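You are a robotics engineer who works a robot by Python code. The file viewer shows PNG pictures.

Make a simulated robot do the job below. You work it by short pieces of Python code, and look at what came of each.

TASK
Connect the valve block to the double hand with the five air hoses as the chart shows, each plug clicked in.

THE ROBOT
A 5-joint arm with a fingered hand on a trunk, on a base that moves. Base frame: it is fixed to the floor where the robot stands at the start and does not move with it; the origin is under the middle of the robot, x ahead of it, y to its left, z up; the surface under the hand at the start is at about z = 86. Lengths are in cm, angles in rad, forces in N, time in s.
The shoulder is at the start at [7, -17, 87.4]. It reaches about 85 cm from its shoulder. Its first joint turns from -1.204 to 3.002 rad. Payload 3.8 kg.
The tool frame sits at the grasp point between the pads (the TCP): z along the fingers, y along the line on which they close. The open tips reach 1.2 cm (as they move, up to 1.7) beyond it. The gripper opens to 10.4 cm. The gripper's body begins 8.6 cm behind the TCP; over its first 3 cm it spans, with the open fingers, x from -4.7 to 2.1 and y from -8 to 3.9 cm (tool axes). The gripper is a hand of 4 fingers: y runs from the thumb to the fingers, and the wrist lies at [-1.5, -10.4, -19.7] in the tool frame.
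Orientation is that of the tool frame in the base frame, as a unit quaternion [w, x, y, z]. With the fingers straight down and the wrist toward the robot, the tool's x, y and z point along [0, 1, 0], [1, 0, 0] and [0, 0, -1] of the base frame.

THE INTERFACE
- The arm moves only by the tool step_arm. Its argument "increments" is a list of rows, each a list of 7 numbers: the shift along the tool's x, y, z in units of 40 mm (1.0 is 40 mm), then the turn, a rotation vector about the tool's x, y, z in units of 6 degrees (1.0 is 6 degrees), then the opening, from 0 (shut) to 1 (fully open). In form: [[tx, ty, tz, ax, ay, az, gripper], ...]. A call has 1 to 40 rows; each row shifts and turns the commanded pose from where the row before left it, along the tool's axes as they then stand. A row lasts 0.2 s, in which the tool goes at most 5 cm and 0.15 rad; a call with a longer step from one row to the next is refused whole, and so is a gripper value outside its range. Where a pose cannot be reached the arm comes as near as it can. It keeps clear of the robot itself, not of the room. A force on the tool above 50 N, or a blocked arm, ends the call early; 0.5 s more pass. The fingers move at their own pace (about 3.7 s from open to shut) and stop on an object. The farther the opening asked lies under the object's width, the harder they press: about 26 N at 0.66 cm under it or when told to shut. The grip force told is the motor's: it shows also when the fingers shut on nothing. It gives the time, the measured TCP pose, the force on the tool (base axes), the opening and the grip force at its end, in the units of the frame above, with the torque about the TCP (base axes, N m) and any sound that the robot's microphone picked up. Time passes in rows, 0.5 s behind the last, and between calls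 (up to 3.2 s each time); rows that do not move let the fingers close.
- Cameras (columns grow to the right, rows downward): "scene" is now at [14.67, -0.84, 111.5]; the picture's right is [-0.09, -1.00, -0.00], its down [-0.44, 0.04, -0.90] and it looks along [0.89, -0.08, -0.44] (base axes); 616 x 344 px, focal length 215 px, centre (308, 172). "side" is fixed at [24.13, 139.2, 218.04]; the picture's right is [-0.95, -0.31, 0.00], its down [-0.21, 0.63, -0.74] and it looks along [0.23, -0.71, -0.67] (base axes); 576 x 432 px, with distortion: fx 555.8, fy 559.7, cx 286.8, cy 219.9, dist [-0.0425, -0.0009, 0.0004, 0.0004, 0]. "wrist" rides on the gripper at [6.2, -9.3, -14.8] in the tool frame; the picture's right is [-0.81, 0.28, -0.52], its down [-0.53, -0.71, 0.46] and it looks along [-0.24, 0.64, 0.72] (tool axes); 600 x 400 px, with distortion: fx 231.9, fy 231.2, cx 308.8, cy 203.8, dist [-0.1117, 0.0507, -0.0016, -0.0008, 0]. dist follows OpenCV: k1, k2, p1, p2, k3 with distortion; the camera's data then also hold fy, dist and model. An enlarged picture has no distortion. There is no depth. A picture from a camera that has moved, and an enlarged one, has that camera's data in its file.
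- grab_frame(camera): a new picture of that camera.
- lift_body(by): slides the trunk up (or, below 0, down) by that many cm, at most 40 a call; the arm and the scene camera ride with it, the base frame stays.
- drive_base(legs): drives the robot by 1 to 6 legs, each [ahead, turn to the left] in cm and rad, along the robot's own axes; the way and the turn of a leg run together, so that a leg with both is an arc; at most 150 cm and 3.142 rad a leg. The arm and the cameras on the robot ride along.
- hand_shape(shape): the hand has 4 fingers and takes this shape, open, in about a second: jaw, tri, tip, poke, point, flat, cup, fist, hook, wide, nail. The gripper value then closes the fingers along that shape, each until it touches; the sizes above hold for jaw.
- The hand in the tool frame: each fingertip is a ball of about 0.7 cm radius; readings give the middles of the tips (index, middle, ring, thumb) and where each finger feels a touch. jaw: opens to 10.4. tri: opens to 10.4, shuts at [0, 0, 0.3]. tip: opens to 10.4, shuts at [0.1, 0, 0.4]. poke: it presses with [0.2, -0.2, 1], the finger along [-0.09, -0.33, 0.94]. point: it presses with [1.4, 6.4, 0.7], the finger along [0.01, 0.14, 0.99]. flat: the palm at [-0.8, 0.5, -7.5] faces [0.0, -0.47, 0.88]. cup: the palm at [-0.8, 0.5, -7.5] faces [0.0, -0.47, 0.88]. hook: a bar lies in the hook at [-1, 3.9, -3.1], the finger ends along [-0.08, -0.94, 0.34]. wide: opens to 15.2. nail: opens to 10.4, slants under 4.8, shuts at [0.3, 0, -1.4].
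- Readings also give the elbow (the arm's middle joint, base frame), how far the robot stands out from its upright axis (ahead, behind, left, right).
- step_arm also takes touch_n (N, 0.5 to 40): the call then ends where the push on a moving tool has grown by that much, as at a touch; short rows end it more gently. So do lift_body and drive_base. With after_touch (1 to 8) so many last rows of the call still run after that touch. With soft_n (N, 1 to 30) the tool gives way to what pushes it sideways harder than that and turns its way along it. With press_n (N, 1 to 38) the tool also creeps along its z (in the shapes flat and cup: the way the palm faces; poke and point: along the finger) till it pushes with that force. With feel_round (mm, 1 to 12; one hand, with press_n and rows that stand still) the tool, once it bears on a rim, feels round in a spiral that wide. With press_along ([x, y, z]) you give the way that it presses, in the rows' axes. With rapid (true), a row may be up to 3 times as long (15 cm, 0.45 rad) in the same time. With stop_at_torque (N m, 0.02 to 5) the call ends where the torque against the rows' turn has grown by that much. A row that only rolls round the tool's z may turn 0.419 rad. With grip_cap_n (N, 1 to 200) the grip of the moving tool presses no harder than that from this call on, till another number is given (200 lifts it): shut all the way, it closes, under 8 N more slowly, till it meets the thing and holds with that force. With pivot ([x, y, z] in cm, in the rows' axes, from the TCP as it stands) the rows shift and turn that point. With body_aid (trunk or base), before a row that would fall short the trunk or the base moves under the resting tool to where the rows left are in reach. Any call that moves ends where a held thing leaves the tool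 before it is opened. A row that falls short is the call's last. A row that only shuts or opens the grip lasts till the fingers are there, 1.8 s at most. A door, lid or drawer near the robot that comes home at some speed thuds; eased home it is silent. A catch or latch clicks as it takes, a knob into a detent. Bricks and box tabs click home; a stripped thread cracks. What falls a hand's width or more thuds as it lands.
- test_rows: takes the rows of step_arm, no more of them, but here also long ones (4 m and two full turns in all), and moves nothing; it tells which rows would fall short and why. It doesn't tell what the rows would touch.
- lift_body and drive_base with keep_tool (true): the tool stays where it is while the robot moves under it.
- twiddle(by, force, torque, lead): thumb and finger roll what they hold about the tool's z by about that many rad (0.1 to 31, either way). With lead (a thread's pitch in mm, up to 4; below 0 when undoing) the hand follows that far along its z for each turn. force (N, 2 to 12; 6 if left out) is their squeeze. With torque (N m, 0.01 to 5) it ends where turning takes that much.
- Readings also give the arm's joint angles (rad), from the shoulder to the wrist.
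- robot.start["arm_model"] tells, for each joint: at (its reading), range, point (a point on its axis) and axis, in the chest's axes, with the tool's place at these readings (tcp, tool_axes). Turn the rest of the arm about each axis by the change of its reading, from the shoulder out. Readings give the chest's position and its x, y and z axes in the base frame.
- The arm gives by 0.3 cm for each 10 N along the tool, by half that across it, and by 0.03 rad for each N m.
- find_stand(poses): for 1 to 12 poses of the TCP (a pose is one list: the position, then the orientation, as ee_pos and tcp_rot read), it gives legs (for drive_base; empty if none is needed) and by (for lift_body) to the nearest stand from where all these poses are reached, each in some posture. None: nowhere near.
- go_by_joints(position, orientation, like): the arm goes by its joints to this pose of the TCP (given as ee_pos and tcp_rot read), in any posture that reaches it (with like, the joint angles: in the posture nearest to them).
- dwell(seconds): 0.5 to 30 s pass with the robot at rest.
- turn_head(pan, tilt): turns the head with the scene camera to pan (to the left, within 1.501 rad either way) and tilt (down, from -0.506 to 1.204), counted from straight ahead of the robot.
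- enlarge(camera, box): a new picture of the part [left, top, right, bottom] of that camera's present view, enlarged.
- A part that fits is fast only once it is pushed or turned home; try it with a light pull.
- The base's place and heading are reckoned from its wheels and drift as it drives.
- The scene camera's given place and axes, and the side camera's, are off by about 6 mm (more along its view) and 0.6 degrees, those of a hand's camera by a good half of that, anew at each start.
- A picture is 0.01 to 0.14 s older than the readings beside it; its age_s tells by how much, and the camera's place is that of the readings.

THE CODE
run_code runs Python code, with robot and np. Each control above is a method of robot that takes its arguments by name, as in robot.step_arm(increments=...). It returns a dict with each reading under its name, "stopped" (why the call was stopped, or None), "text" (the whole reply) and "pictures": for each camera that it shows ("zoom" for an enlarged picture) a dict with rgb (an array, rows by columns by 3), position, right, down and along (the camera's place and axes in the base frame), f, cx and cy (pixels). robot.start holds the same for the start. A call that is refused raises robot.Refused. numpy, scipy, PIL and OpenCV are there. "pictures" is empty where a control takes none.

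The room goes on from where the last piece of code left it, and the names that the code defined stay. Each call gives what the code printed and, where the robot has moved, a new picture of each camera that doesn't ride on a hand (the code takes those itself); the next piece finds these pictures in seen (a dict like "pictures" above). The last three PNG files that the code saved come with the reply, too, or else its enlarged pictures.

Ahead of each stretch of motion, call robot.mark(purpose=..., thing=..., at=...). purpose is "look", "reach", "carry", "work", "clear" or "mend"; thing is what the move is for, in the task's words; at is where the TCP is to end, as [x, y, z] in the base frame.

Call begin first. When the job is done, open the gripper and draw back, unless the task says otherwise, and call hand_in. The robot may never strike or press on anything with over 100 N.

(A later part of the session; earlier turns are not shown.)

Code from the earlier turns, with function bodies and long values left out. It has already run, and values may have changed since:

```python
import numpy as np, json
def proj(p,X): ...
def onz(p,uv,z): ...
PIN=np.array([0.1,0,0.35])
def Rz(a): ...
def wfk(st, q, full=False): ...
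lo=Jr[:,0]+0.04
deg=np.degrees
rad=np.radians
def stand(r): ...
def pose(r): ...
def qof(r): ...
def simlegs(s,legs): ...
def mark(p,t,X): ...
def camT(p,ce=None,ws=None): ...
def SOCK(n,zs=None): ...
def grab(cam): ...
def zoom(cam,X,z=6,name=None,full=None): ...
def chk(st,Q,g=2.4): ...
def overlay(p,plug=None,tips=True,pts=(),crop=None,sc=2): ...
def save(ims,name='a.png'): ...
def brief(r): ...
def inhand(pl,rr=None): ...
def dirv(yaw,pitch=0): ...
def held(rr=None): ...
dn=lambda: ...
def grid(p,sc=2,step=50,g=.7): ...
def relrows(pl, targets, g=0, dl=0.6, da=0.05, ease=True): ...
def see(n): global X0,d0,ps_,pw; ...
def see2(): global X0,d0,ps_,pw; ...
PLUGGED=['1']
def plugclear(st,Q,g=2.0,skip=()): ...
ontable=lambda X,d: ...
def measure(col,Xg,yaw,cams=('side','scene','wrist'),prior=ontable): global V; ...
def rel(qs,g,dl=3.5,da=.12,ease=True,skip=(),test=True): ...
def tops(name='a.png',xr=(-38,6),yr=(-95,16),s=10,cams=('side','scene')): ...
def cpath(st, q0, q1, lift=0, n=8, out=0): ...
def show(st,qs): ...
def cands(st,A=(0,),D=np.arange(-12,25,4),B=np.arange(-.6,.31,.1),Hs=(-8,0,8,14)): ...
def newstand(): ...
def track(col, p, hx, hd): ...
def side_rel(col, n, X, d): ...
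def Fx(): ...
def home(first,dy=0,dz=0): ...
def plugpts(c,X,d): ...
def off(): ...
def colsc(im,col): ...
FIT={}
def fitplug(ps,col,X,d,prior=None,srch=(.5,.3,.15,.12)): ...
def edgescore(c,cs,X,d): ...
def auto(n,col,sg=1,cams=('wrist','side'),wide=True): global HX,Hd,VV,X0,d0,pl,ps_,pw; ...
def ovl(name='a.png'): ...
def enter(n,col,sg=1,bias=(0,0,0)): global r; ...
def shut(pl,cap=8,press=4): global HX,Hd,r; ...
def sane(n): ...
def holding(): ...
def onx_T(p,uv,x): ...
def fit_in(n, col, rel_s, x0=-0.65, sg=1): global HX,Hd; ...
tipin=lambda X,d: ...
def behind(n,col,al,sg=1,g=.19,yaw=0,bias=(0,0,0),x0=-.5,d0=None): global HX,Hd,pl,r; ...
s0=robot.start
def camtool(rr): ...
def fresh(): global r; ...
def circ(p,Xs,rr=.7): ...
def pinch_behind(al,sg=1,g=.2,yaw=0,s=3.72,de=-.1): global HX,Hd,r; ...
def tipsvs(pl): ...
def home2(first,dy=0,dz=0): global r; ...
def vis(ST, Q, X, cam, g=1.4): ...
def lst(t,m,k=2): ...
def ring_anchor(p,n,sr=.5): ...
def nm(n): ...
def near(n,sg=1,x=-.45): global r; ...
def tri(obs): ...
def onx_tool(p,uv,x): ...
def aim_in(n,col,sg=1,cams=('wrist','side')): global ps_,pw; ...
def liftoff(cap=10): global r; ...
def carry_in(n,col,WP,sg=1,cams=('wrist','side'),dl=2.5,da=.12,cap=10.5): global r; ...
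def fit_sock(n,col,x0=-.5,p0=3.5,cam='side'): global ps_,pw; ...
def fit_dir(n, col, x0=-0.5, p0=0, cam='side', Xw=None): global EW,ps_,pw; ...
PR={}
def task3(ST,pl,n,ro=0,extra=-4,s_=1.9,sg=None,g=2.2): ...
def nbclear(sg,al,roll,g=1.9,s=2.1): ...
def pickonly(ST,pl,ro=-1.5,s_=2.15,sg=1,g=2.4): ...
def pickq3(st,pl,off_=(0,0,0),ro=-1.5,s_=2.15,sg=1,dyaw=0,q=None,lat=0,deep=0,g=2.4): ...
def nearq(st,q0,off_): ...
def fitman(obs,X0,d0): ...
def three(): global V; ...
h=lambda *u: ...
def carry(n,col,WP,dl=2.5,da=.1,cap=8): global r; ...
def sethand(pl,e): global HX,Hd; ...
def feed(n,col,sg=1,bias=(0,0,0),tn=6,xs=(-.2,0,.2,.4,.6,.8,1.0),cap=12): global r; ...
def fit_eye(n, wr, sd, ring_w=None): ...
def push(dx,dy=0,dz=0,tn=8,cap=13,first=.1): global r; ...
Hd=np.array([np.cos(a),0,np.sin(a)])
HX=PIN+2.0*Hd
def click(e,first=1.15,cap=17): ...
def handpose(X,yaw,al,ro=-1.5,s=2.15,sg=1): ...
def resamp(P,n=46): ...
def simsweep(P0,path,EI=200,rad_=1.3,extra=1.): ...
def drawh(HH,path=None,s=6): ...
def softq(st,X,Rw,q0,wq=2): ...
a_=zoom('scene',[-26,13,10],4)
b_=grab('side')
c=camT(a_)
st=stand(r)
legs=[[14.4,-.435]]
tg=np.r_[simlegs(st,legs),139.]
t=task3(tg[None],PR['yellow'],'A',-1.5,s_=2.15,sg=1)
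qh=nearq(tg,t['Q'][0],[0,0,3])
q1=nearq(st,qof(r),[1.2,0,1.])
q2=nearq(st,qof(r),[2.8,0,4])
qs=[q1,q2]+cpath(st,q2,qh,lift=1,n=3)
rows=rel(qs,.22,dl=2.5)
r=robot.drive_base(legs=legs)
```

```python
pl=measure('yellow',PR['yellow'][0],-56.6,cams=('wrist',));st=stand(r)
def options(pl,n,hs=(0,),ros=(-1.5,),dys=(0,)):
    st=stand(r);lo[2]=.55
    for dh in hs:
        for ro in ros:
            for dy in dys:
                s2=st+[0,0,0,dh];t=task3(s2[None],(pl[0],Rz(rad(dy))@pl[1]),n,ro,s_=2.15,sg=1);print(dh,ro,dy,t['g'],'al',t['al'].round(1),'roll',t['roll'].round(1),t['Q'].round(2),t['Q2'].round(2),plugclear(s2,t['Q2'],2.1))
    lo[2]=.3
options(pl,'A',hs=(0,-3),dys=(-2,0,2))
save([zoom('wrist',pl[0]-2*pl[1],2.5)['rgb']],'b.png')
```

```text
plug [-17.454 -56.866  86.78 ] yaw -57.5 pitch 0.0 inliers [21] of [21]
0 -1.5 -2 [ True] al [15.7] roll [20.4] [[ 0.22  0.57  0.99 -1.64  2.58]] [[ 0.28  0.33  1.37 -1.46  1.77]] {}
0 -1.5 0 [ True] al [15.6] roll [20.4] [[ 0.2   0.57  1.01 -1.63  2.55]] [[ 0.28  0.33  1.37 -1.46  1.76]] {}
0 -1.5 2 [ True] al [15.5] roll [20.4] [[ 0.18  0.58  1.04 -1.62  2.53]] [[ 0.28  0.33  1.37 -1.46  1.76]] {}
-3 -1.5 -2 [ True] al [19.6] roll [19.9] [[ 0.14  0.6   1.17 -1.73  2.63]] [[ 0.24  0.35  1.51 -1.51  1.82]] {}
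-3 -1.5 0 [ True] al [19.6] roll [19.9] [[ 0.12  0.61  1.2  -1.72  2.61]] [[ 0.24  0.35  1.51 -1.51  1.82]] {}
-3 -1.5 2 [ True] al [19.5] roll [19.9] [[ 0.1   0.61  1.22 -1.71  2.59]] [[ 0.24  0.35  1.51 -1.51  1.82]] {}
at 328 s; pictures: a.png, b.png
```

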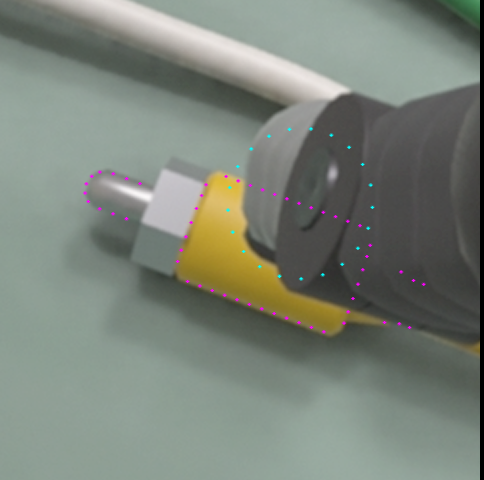

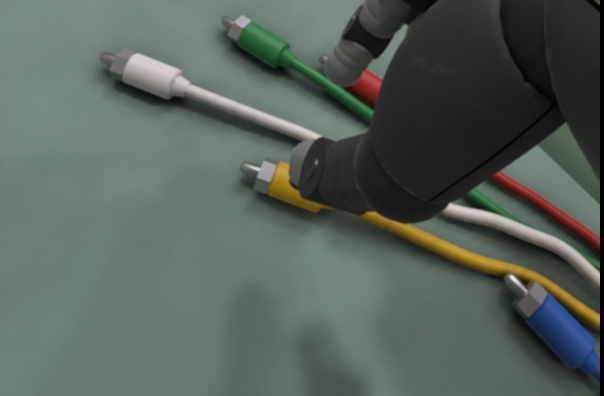

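```python
def depth_in(col):
    global HX,Hd
    p=zoom('wrist',held()[0]-1.2*held()[1],5.5);X0,d0=held();P,R=pose(r);ft=np.array(r['fingertips']);ym=(ft[0,1]+ft[3,1])/2
    def pr(X,d):
        x=R.T@(X-P);e_=R.T@d;t=(x-PIN)@e_;return [((x-t*e_)[1]-ym-.13)/.01,(e_[2]-Hd[2])/.005]
    X,d=fitplug([p],col,X0,d0,prior=pr,srch=(.45,.3,.2,.12));x,e_=inhand((X,d));o=x-((x-PIN)@e_)*e_-PIN
    save([overlay(p,(X,d))],'d.png');de=o[2]/abs(e_[0])
    if FIT['n'][0]>=15:HX,Hd=x,e_
    print('delta',round(de,2));return de
def pick(col,n,g=.22,ro=-1.5,dyaw=0,lat=0,s_=2.15,auto_=True):
    global r,pl,HX,Hd
    st=stand(r);qg=pickq3(st,pl,ro=ro,s_=s_,dyaw=dyaw,lat=lat);mark('reach',col+' air hose plug',wfk(st,qg)[0])
    if auto_:
        r=robot.step_arm(increments=rel([nearq(st,qg,[0,0,1.8])],g,dl=1.8,test=False));fresh();brief(r);p0=pl
        pl=measure(col,pl[0],deg(np.arctan2(pl[1][1],pl[1][0])),cams=('wrist',))
        assert FIT['n'][0]>17 and np.linalg.norm(pl[0]-p0[0])<.6 and abs(r['finger_gap']-g*10.4)<.4
    qg=pickq3(st,pl,(0,0,.3),ro=ro,s_=s_,dyaw=dyaw,lat=lat)
    r=robot.step_arm(increments=rel([qg],g,dl=.5,ease=False,test=False),touch_n=4);fresh();brief(r)
    if r['stopped'] and (pose(r)[0]+pose(r)[1]@PIN)[2]>87.35:print('touched too high');return False
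    r=robot.step_arm(increments=[[0]*6+[g]]*3,press_n=3.5,press_along=dn());brief(r)
    if (pose(r)[0]+pose(r)[1]@PIN)[2]>87.25:print('stands too high');return False
    r=robot.step_arm(increments=[[0]*6+[0]]*3,press_n=3.5,press_along=dn(),grip_cap_n=8);brief(r);print(r['fingertips'])
    P,R=pose(r);Hd=R.T@pl[1];s=(R.T@(pl[0]-P)-PIN)@Hd;HX=np.array([.1,.1,.3])+s*Hd
    if not(holding() and r['finger_gap']>.8):return False
    mark('carry',col+' air hose plug to '+nm(n),SOCK(n)+[-4,0,0]);liftoff(8);fresh()
    return bool(holding() and r['finger_gap']>.8)
ok=pick('yellow','A',g=.22,lat=-.12);print(ok);de=depth_in('yellow')
S=SOCK('A');WP=[((-16.5,-54.5,91),-52),((-13.5,-48,95),-38),((-9,-39.5,95.3),-18),((-5,-33.3,93.2),-3),(S+[-2.3,0,.1],1)]
if ok and de<.1:carry_in('A','yellow',WP,sg=-1,dl=2,da=.08,cap=8)
```

```text
pick [-18.508 -54.988  86.783] [ 0.201  0.573  1.009 -1.631  2.549] c=0.000 alpha=15 [0.03, 2.5, 8.47] {}
6 rows; clear [1.87, 4.35, 8.49] {} 
settled by [ 0.005 -0.065  0.034]
stop  | pinch [-18.245 -55.178  88.634] q [ 0.185  0.593  1.087 -1.7    2.548] h 143.47 F [ 0.1  0.3 -0.5] gap 2.38 grip 0.1 {}
plug [-17.433 -56.905  86.781] yaw -57.9 pitch 0.0 inliers [23] of [24]
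  pick [-18.475 -55.021  87.083] [ 0.198  0.576  1.023 -1.641  2.559] c=0.000 alpha=16 [0.33, 2.8, 8.5] {}
4 rows; clear [0.48, 2.95, 8.38] {} 
settled by [ 0.041 -0.077 -0.088]
stop  | pinch [-18.457 -54.787  87.062] q [ 0.192  0.574  1.029 -1.642  2.551] h 143.47 F [ 1.1 -0.7  0.6] gap 2.39 grip 0.0 {}
stop  | pinch [-18.462 -54.867  86.799] q [ 0.192  0.572  1.028 -1.642  2.553] h 143.47 F [-0.1 -0.4  1.2] gap 2.59 grip 0.0 {'mean force': [-0.23, -0.06, 1.24]}
stop  | pinch [-18.456 -54.854  86.799] q [ 0.194  0.572  1.025 -1.641  2.553] h 143.36 F [-0.9 -1.1  3.9] gap 1.03 grip 7.9 {'mean force': [-0.29, -0.02, 3.61], 'touch': [[0.0, 0.84, 0.64], None, None, [-0.02, -0.73, 0.33]]}
[[0.1, 1.06, 0.46], [-0.79, -0.23, -5.82], [-2.53, -0.45, -6.54], [0.01, -1.32, 0.33]]
stop  | pinch [-18.603 -54.898  87.619] q [ 0.185  0.579  1.058 -1.672  2.553] h 143.34 F [-0.3  0.1 -0.4] gap 0.93 grip 3.4 {'touch': [[0.14, 0.72, 0.45], None, None, [0.01, -0.7, 0.57]]}
[[0.09, 1.27, 0.36], [-0.86, -0.26, -5.58], [-2.47, -0.55, -6.19], [0.01, -1.32, 0.33]]
settled by [ 0.092  0.011 -0.042]
True
plug [-17.342 -57.027  87.644] yaw -58.9 pitch 0.2 inliers [26] of [26]
in hand: hex front [2.463 0.161 0.939] dir [0.964 0.023 0.266] alpha 15.4 beta 1.3 ahead of pinch 2.44 axis off [ 0.014  0.105 -0.058]
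delta -0.06
   ((-16.5, -54.5, 91), -52) [ 0.103  0.594  1.309 -1.791  2.489] c=0.000 roll 1 [4.22, 6.7, 9.15]
   ((-13.5, -48, 95), -38) [ 0.036  0.574  1.624 -1.863  2.353] c=0.000 roll 5 [8.11, 10.48, 11.86]
   ((-9, -39.5, 95.3), -18) [ 0.038  0.48   1.737 -1.737  2.093] c=0.000 roll 13 [8.23, 10.37, 11.22]
   ((-5, -33.3, 93.2), -3) [ 0.106  0.375  1.64  -1.573  1.843] c=0.000 roll 18 [6.03, 6.98, 8.98]
   (array([ -2.3  , -32.   ,  91.718]), 1) [ 0.181  0.339  1.504 -1.481  1.756] c=0.000 roll 19 [3.97, 4.06, 6.8]
19 rows; clear [1.36, 3.83, 6.8] {} 
settled by [-0.083 -0.001 -0.114]
stop  | pinch [ -4.611 -31.697  91.452] q [ 0.188  0.335  1.485 -1.476  1.753] h 143.34 F [-0.3 -0.5 -0.4] gap 0.9 grip 4.0 {'touch': [[-0.03, 0.87, 0.42], None, None, [0.01, -0.72, 0.54]]}
[[0.09, 1.27, 0.36], [-0.86, -0.26, -5.58], [-2.47, -0.55, -6.19], [0.01, -1.32, 0.33]]
anchor wrist [ 0.122 -0.029  0.026]
plug [ -2.156 -31.493  91.803] yaw 7.0 pitch 0.7 inliers [25] of [25]
plug [ -2.141 -31.557  91.436] yaw 7.4 pitch 2.1 inliers [26, 15] of [27, 16]
in hand: hex front [ 2.351 -0.059  1.038] dir [ 0.961 -0.097  0.26 ] alpha 15.1 beta -5.6 ahead of pinch 2.35 axis off [-0.004  0.169  0.078]
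tip [-1.15   0.572 -0.145]
to [ 0.247  0.324  1.427 -1.544  1.86 ] 4 rows [3.22, 3.36, 4.92]
settled by [-0.034  0.12   0.139]
stop  | pinch [ -3.813 -31.793  91.924] q [ 0.248  0.324  1.441 -1.557  1.86 ] h 143.34 F [ 0.3 -1.1  0.6] gap 0.9 grip 3.7 {'touch': [[-0.03, 0.78, 0.48], None, None, [0.07, -0.65, 0.52]]}
anchor wrist [ 0.018 -0.001  0.001]
anchor kept [ 0.122 -0.029  0.026]
plug [ -1.316 -31.839  92.249] yaw 0.9 pitch 0.7 inliers [25] of [25]
plug [ -1.357 -31.925  91.675] yaw 0.7 pitch -0.2 inliers [26, 10] of [26, 15]
in hand: hex front [ 2.291 -0.044  1.204] dir [ 0.953 -0.112  0.28 ] alpha 16.4 beta -6.4 ahead of pinch 2.33 axis off [-0.033  0.217  0.201]
tip [-0.357  0.086  0.054]
settled by [-0.076  0.138  0.018]
stop stopped in row 9: the force on the tool changed by as much as was asked; the commanded pose now lies on the row's line, as far along as the tool got | pinch [ -3.094 -32.033  91.713] q [ 0.281  0.321  1.387 -1.543  1.865] h 143.37 F [-3.  -1.2 -0.6] gap 0.94 grip 12.1 {'touch': [[-0.03, 0.83, 0.33], None, None, [-0.08, -0.67, 0.37]]}
at 347 s; pictures: scene, side, a.png, b.png, c.png
```

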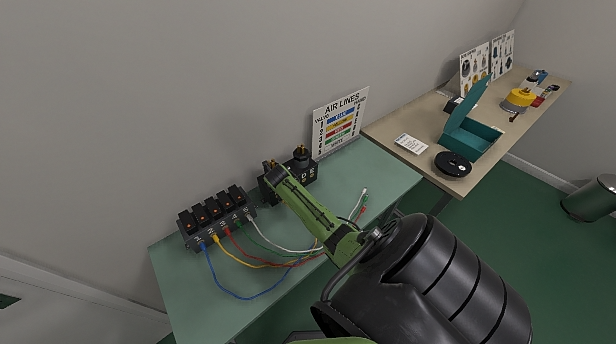

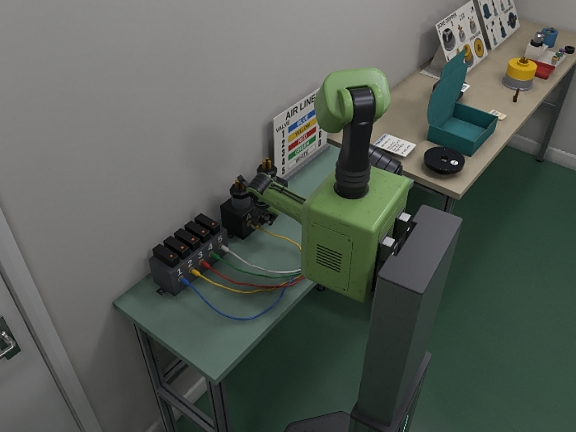

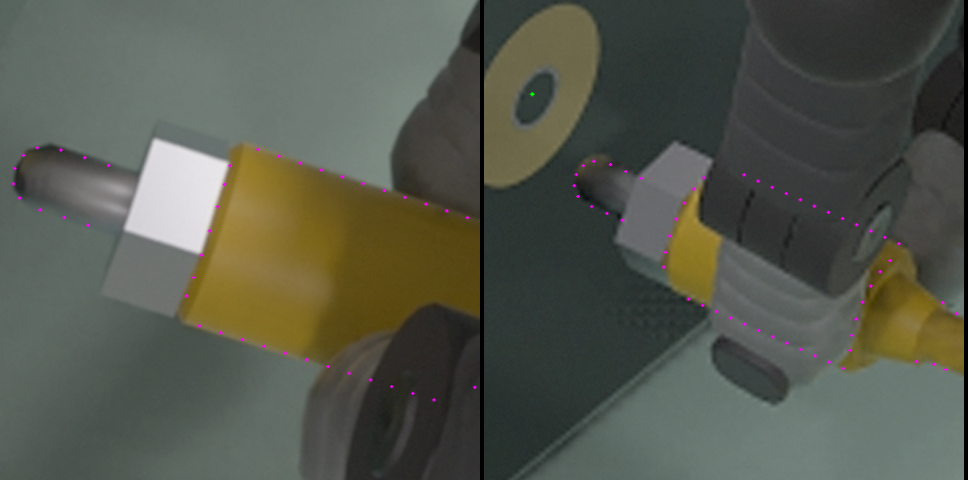

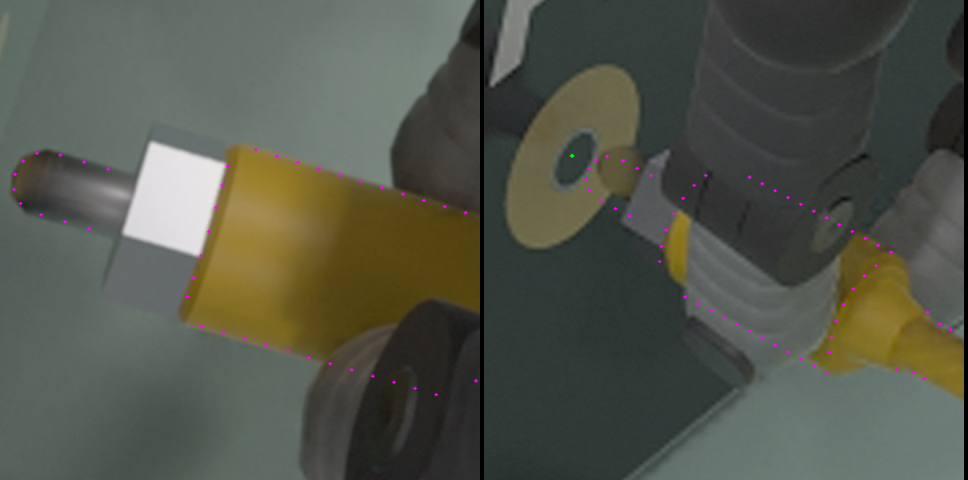

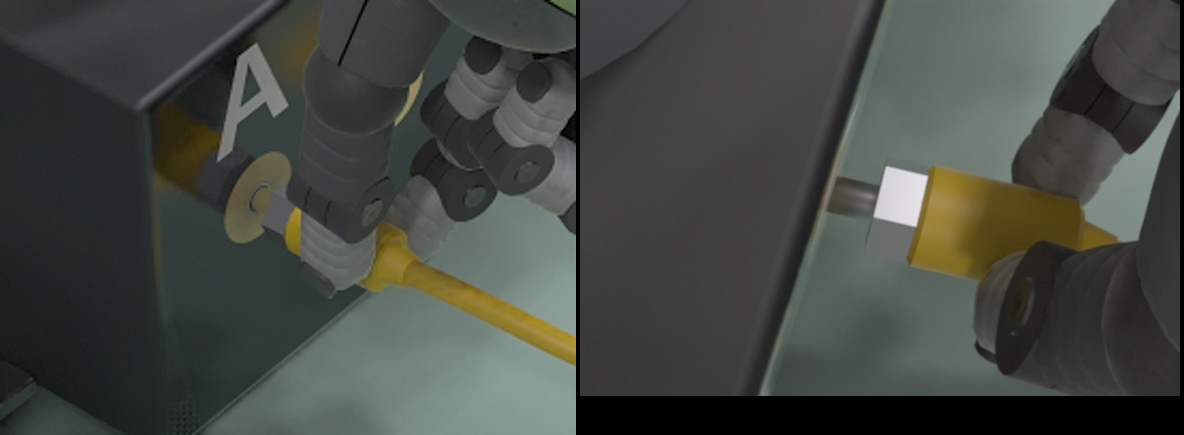

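```python
pl=fit_dir('A','yellow',-.72,0);print(r['fingertips']);see('A')
```

```text
ring not in view wrist
anchor kept [ 0.122 -0.029  0.026]
plug [ -0.725 -32.088  91.618] yaw 2.8 pitch 0.0 inliers [26] of [26]
plug [ -0.719 -32.034  91.618] yaw 2.8 pitch -0.1 inliers [13] of [16]
rear off axis [-4.565 -0.222  0.005] hand offset [0.128 0.024 0.018]
[[0.09, 1.18, 0.37], [-0.88, -0.21, -5.93], [-2.48, -0.48, -6.46], [-0.09, -1.11, 0.25]]
[ -0.641 -32.2    91.45 ] [ 1.    -0.003 -0.008] (array([258.   , 197.494]), array([-0.003, -0.02 ]), np.float64(1.1069258067666004), 50) None
at 347 s; pictures: f.png, a.png, b.png
```

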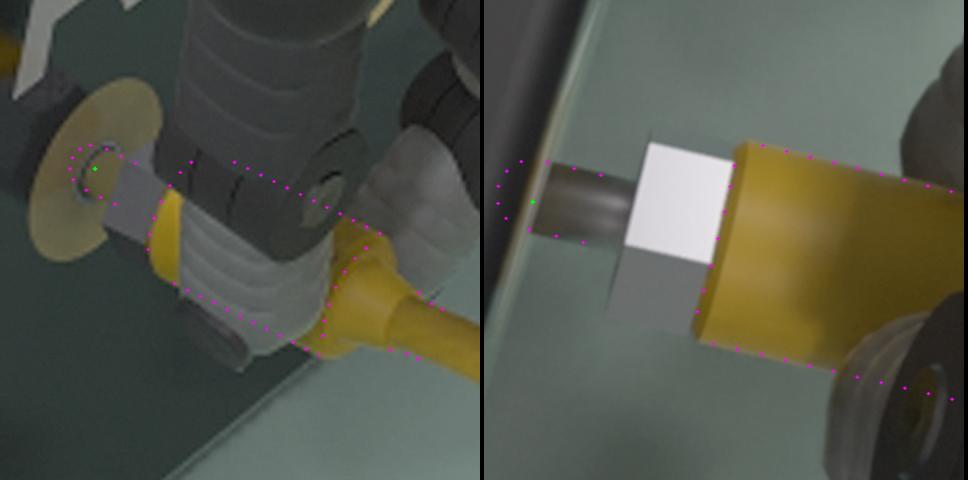

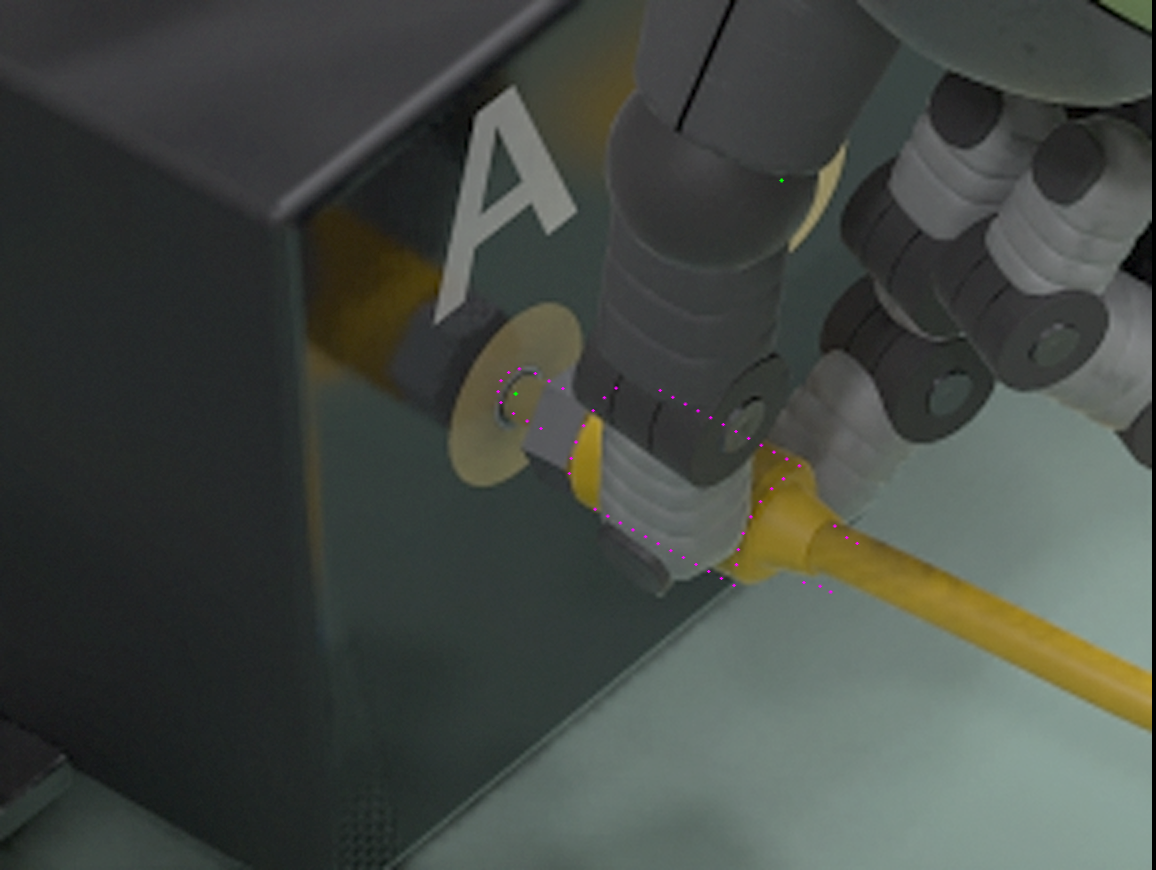

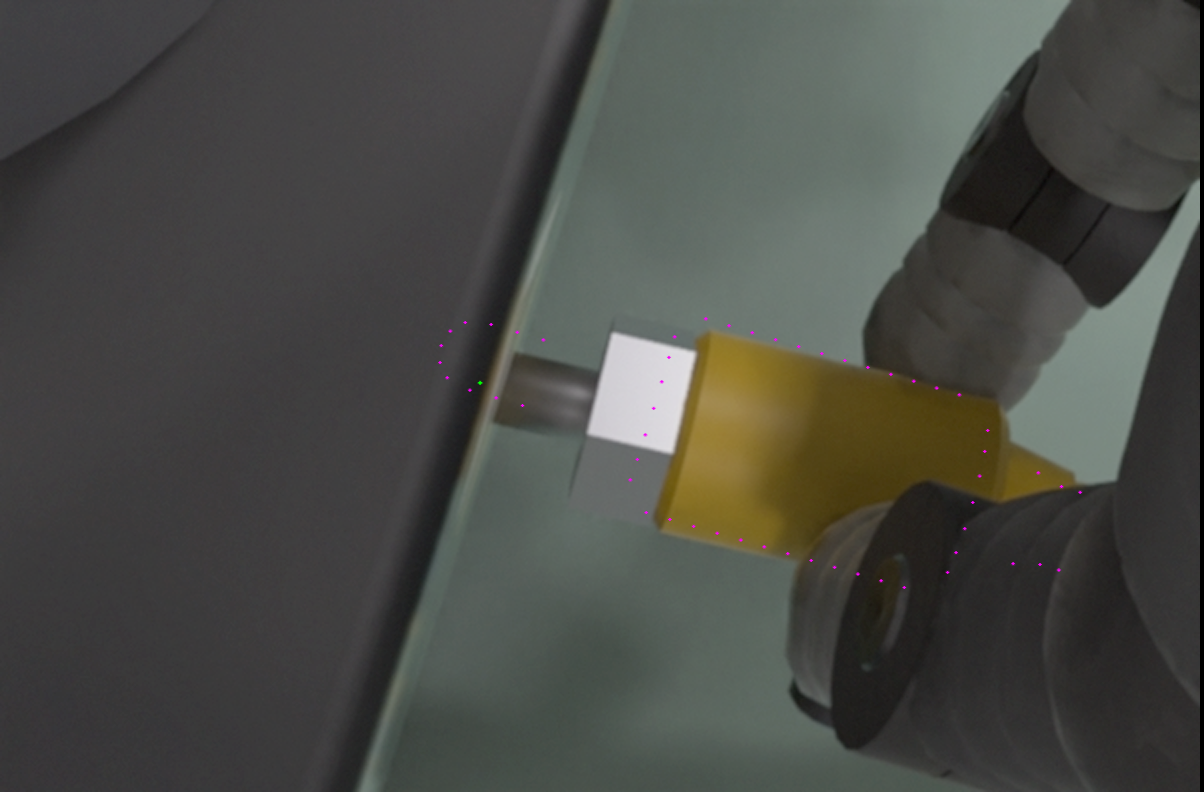

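```python
def push(dx,dy=0,dz=0,tn=8,cap=13,first=.1,turn=0):
    global r
    X,d=held();P,R=pose(r);X=P+R@PIN;d2=Rz(rad(turn))@d
    rows,end=relrows((X,d),[(X+[first,dy,dz],d2),(X+[dx,dy,dz],d2)],g=0,dl=.13,da=.03,ease=False)
    r=robot.step_arm(increments=rows,touch_n=tn,grip_cap_n=cap);fresh();brief(r);print(r['fingertips'])
def urel(pl):
    P,R=pose(r);ft=np.array(r['fingertips']);x=R.T@(pl[0]-EW-P);e_=R.T@pl[1];s=(x-PIN)@e_;o=x-s*e_-PIN;u=.85*(o[1]-(ft[0,1]+ft[3,1])/2)-.53*o[2]/abs(e_[0])
    print('s %.2f beta %.1f u %.2f'%(s,deg(np.arcsin(e_[1])),u));return u
urel(pl);print(off())
push(.6,.13,0,tn=7,cap=12,turn=5,first=0);pl=fit_dir('A','yellow',-.55,0);urel(pl)
```

```text
s 2.24 beta -9.3 u 0.08
[-0.088  0.11   0.114]
to [ 0.291  0.322  1.372 -1.51   1.778] 8 rows [1.9, 2.07, 4.54]
settled by [0.006 0.077 0.009]
stop stopped in row 8: the force on the tool changed by as much as was asked; the commanded pose now lies on the row's line, as far along as the tool got | pinch [ -2.923 -31.971  91.671] q [ 0.283  0.324  1.378 -1.518  1.775] h 143.37 F [-3.8 -0.6  0.2] gap 0.93 grip 12.4 {'touch': [[-0.02, 0.77, 0.39], None, None, [-0.03, -0.66, 0.37]]}
[[0.09, 1.18, 0.37], [-0.88, -0.21, -5.93], [-2.48, -0.48, -6.46], [0.04, -1.23, 0.42]]
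ring not in view wrist
anchor kept [ 0.122 -0.029  0.026]
plug [ -0.506 -32.109  91.618] yaw 0.9 pitch 0.0 inliers [25] of [25]
plug [ -0.543 -32.008  91.6  ] yaw 1.2 pitch 1.7 inliers [14] of [17]
rear off axis [-4.391 -0.09  -0.131] hand offset [0.085 0.072 0.009]
s 2.29 beta -3.9 u 0.15
at 349 s; pictures: scene, side, f.png
```

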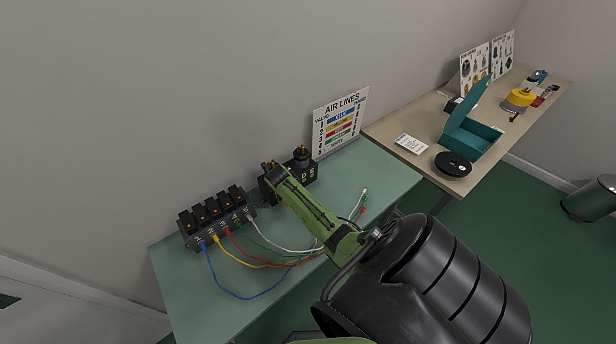

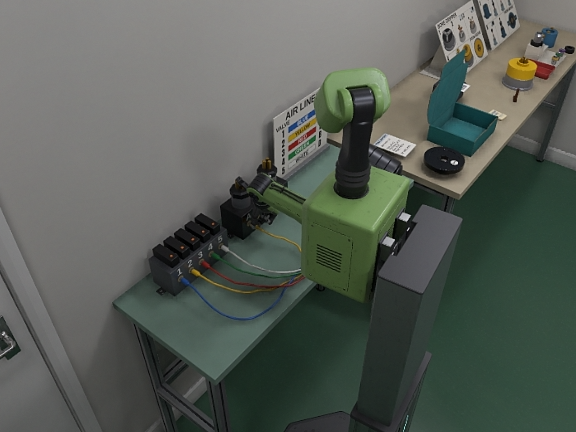

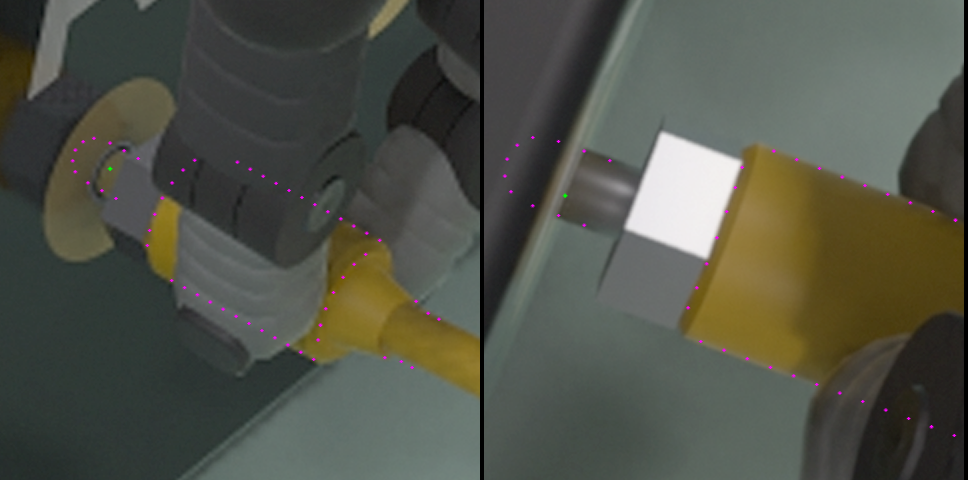

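```python
e=pl[0]-2.2*pl[1]-S;print(click(e*.7,first=1.3));see2()
```

```text
to [ 0.327  0.318  1.317 -1.5    1.763] 11 rows [1.08, 1.21, 3.6]
settled by [ 0.085  0.111 -0.059]
stop  | pinch [ -2.204 -31.971  91.704] q [ 0.313  0.317  1.333 -1.497  1.771] h 143.34 F [-14.7  -0.7   1.7] gap 0.92 grip 17.0 {'touch': [[-0.01, 0.65, 0.34], None, None, [-0.08, -0.56, 0.27]], 'heard': 'snap'}
[[0.09, 1.18, 0.37], [-0.88, -0.21, -5.93], [-2.48, -0.48, -6.46], [-0.03, -1.17, 0.15]]
to [ 0.269  0.322  1.394 -1.517  1.783] 4 rows [1.95, 2.1, 4.34]
stop  | pinch [ -2.438 -31.862  91.835] q [ 0.276  0.325  1.393 -1.508  1.782] h 143.35 F [ 3.2 -0.4 -1.2] gap 0.94 grip 17.4 {'touch': [[0.07, 0.81, 0.43], None, None, [0.09, -0.76, 0.36]]}
settled by [-0.168  0.01  -0.08 ]
True
[ -0.145 -31.805  91.52 ] [0.996 0.085 0.002]
at 353 s; pictures: scene, side, a.png
```

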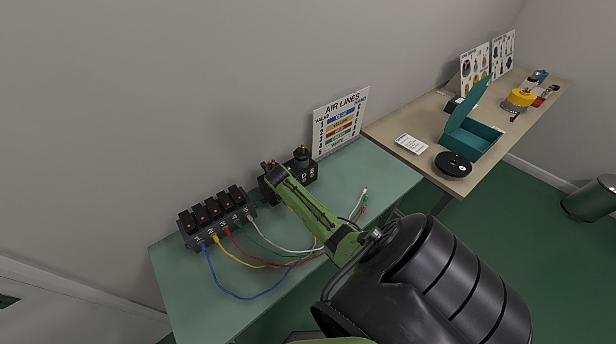

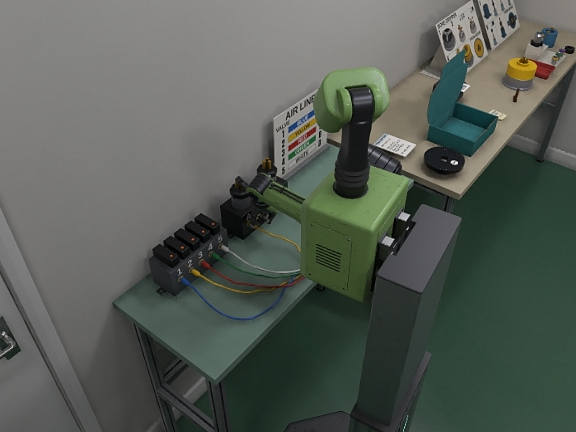

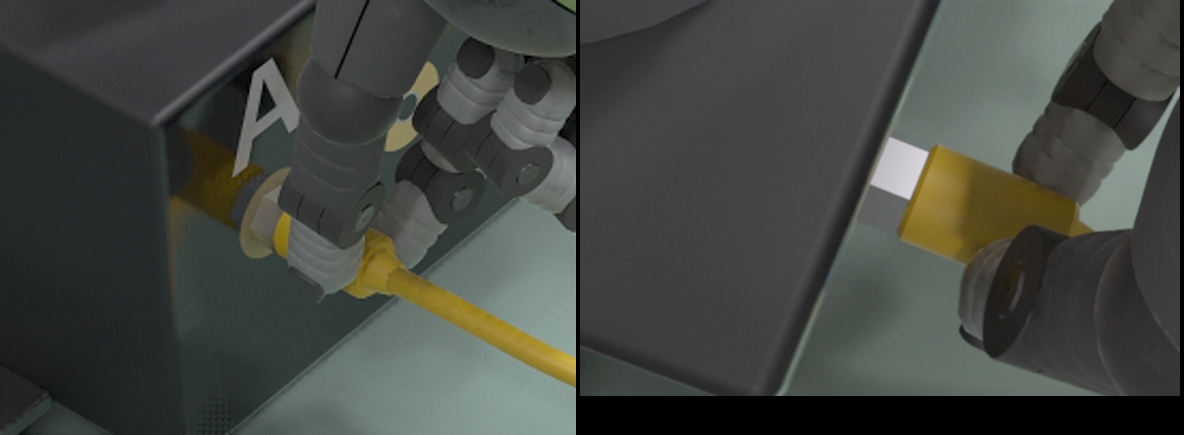

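```python
PLUGGED.append('A');tops(xr=(-34,6),yr=(-80,6),s=13,cams=('scene','wrist'))
options((np.array([-23,-46.6,86.78]),dirv(-84)),'C',hs=(0,5),dys=(0,4,8))
```

```text
0 -1.5 0 [False] al [18.2] roll [11.2] [[ 0.12  0.41  1.24 -1.97  2.99]] [[ 0.21  0.47  1.34 -1.27  1.7 ]] {}
0 -1.5 4 [False] al [18.7] roll [12.3] [[ 0.1   0.42  1.28 -1.97  2.99]] [[ 0.22  0.46  1.33 -1.3   1.75]] {}
0 -1.5 8 [False] al [19.1] roll [13.1] [[ 0.07  0.42  1.32 -1.96  2.98]] [[ 0.23  0.46  1.32 -1.32  1.78]] {}
5 -1.5 0 [False] al [16.1] roll [13.9] [[ 0.2   0.38  0.97 -1.78  2.99]] [[ 0.27  0.43  1.11 -1.13  1.69]] {}
5 -1.5 4 [False] al [16.7] roll [14.8] [[ 0.17  0.38  1.02 -1.78  2.99]] [[ 0.28  0.42  1.09 -1.16  1.73]] {}
5 -1.5 8 [ True] al [15.9] roll [15.] [[ 0.14  0.39  1.07 -1.78  2.95]] [[ 0.3   0.42  1.08 -1.18  1.73]] {}
at 353 s; pictures: a.png
```

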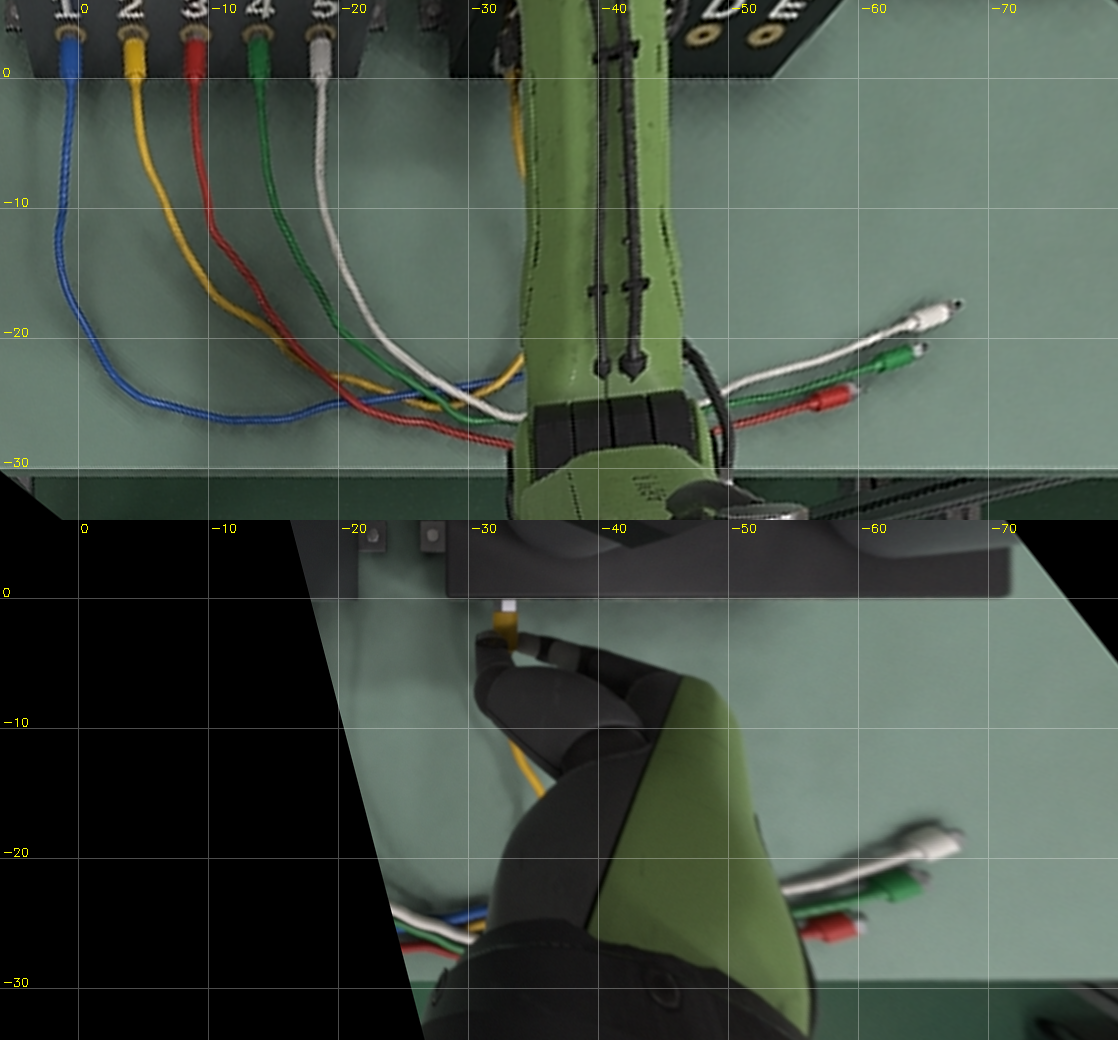

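```python
mark('clear','yellow air hose plug',pose(r)[0]+[0,0,5])
r=robot.step_arm(increments=[[0]*6+[.22]]);brief(r)
r=robot.lift_body(by=5);fresh();brief(r);st=stand(r)
pg_=(np.array([-21.5,-46.3,86.78]),dirv(-74));t=task3(st[None],pg_,'C',-1.5,s_=2.15,sg=1);qh=nearq(st,t['Q'][0],[0,0,5.5])
qs=cpath(st,qof(r),qh,lift=2,n=5);mark('reach','blue air hose plug',wfk(st,qh)[0])
r=robot.step_arm(increments=rel(qs,.22,dl=3.5,da=.13));fresh();brief(r)
tops(xr=(-34,6),yr=(-80,6),s=13,cams=('scene','wrist'));save([zoom('wrist',pg_[0]-2*pg_[1],2.5)['rgb']],'b.png')
```

```text
stop  | pinch [ -2.582 -31.999  91.924] q [ 0.279  0.325  1.391 -1.51   1.782] h 143.5 F [-0.1  0.2  0.2] gap 2.35 grip 0.1 {'mean force': [0.58, -0.3, -0.46]}
settled by [ 0.068  0.08  -0.102]
stop  | pinch [ -2.616 -31.903  96.752] q [ 0.277  0.324  1.388 -1.503  1.784] h 148.36 F [-0.7  0.1  0. ] gap 2.34 grip 0.0 {}
12 rows; clear [2.67, 3.35, 6.09] {} every row is in reach
settled by [-0.003  0.064 -0.001]
stop  | pinch [-22.081 -44.113  92.17 ] q [ 0.113  0.425  1.293 -1.971  2.879] h 148.36 F [-1.   0.5 -0.9] gap 2.34 grip 0.1 {}
at 359 s; pictures: scene, side, a.png, b.png
```

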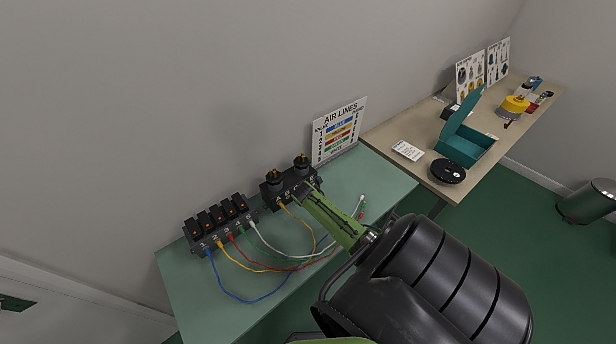

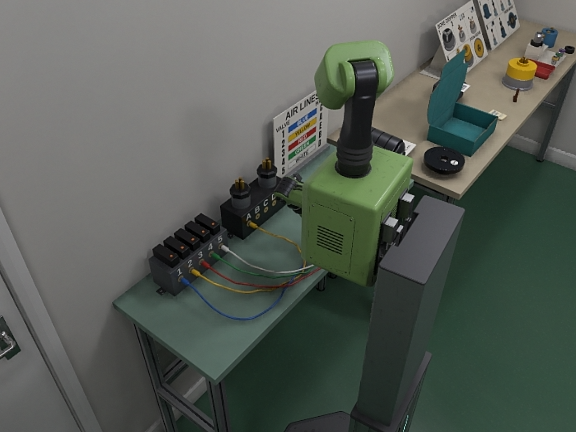

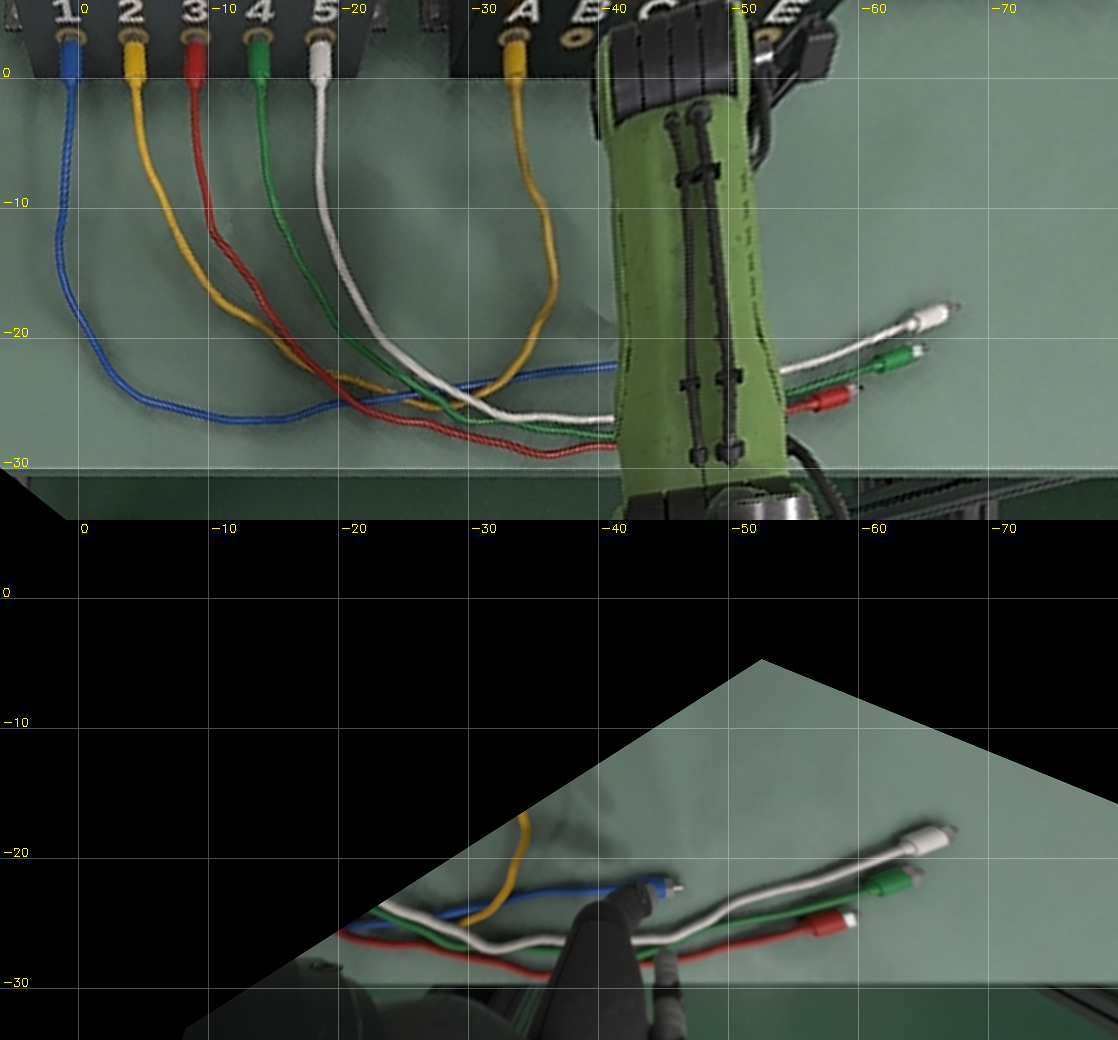

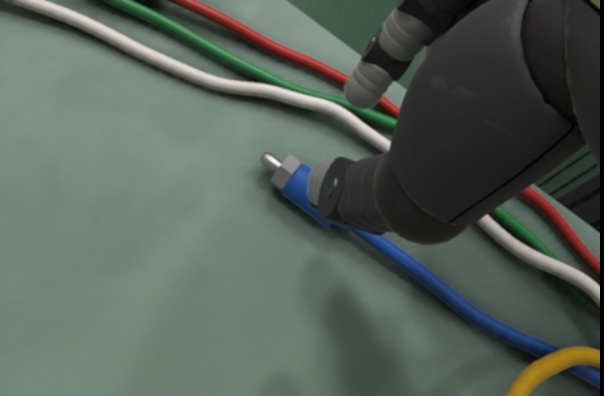

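```python
pl=measure('blue',(-22.2,-45.7),-89,cams=('wrist',));PR['blue']=pl;print([j['range'] for j in s0['arm_model']['joints']] if 'joints' in s0['arm_model'] else s0['arm_model'].keys())
for col,Xg,yaw in(('white',(-17.7,-67.2),-73),('green',(-20.9,-64.7),-73),('red',(-24,-59.7),-76)):
    Vs=[zoom('scene',np.r_[Xg,86.8],8)];PR[col]=fitplug(Vs,col,np.r_[Xg,86.78],dirv(yaw),prior=ontable,srch=(.7,.4,.25,.15,.12))
st=stand(r);L,ST=cands(st,A=(0,),D=np.arange(-10,9,2),B=np.arange(-.35,.06,.035),Hs=(0,-3,-6));lo[2]=.58
for dy in(0,3,6):
    t=task3(ST,(pl[0],Rz(rad(dy))@pl[1]),'C',-1.5,s_=2.15,sg=1,extra=0);m=(t['mg']>.01)&t['ok']&(t['al']>8);print('dyaw',dy)
    for i in np.nonzero(m)[0][np.argsort((np.abs(t['al']-16)+.2*np.abs(L[:,1]))[m])[:6]]:print(L[i].round(2),'al %.0f roll %.0f'%(t['al'][i],t['roll'][i]),t['Q'][i].round(2),t['Q2'][i].round(2),[round(float(c[i]),1) for c in t['c2']])
lo[2]=.3
```

```text
plug [-22.137 -45.694  86.781] yaw -87.4 pitch -0.1 inliers [22] of [23]
dict_keys(['at', 'range', 'point', 'axis', 'slides', 'tcp', 'tool_axes'])
plug [-17.639 -67.325  86.78 ] yaw -68.8 pitch 0.0 inliers [25] of [33]
plug [-21.087 -64.155  86.78 ] yaw -70.5 pitch -0.0 inliers [35] of [37]
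plug [-24.209 -59.336  86.78 ] yaw -73.9 pitch 0.0 inliers [37] of [37]
dyaw 0
[ 0.   0.  -0.1  0. ] al 11 roll 20 [ 0.38  0.31  0.78 -1.76  2.97] [ 0.49  0.32  0.87 -1.19  1.55] [1.3, 1.3, 2.6]
[ 0.    2.   -0.14  0.  ] al 10 roll 20 [ 0.33  0.3   0.87 -1.8   2.95] [ 0.45  0.31  0.95 -1.23  1.53] [1.3, 1.3, 2.6]
[ 0.  -2.  -0.1  0. ] al 9 roll 22 [ 0.5   0.31  0.59 -1.69  2.93] [ 0.64  0.31  0.62 -1.12  1.49] [1.3, 1.2, 2.5]
[ 0.    0.   -0.14  0.  ] al 8 roll 22 [ 0.43  0.29  0.72 -1.75  2.92] [ 0.57  0.29  0.75 -1.18  1.48] [1.3, 1.1, 2.5]
dyaw 3
[ 0.    0.   -0.07  0.  ] al 13 roll 18 [ 0.32  0.33  0.86 -1.77  2.97] [ 0.43  0.36  0.94 -1.19  1.61] [1.4, 1.4, 2.7]
[ 0.   2.  -0.1  0. ] al 12 roll 19 [ 0.27  0.32  0.94 -1.81  2.95] [ 0.39  0.34  1.02 -1.23  1.58] [1.3, 1.4, 2.6]
[ 0.   -2.   -0.07  0.  ] al 10 roll 20 [ 0.42  0.33  0.71 -1.72  2.93] [ 0.56  0.34  0.74 -1.14  1.55] [1.3, 1.3, 2.5]
[ 0.   0.  -0.1  0. ] al 10 roll 20 [ 0.36  0.32  0.81 -1.77  2.92] [ 0.51  0.32  0.84 -1.2   1.53] [1.3, 1.3, 2.4]
[ 0.   -6.   -0.03 -3.  ] al 11 roll 20 [ 0.51  0.35  0.67 -1.77  2.93] [ 0.68  0.36  0.61 -1.14  1.54] [1.3, 1.3, 2.6]
[ 0.    2.   -0.14  0.  ] al 9 roll 21 [ 0.31  0.3   0.9  -1.8   2.9 ] [ 0.47  0.3   0.92 -1.24  1.51] [1.3, 1.2, 2.3]
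dyaw 6
[ 0.    0.   -0.03  0.  ] al 14 roll 17 [ 0.26  0.35  0.93 -1.78  2.97] [ 0.37  0.39  1.01 -1.19  1.66] [1.4, 1.5, 2.9]
[ 0.    4.   -0.07  0.  ] al 15 roll 16 [ 0.14  0.35  1.1  -1.83  2.98] [ 0.24  0.39  1.19 -1.24  1.68] [1.4, 1.5, 2.9]
[ 0.    2.   -0.07  0.  ] al 13 roll 17 [ 0.21  0.34  1.01 -1.81  2.95] [ 0.34  0.37  1.07 -1.23  1.64] [1.4, 1.4, 2.7]
[ 0. -4.  0.  0.] al 13 roll 18 [ 0.41  0.36  0.7  -1.7   2.94] [ 0.54  0.39  0.73 -1.1   1.62] [1.4, 1.4, 2.7]
[ 0.   -2.   -0.03  0.  ] al 12 roll 18 [ 0.35  0.35  0.8  -1.74  2.93] [ 0.49  0.37  0.83 -1.15  1.61] [1.3, 1.4, 2.6]
[ 0.   -8.    0.04 -3.  ] al 13 roll 18 [ 0.49  0.38  0.66 -1.75  2.94] [ 0.67  0.41  0.6  -1.1   1.6 ] [1.4, 1.4, 2.8]
at 359 s; pictures: a.png
```

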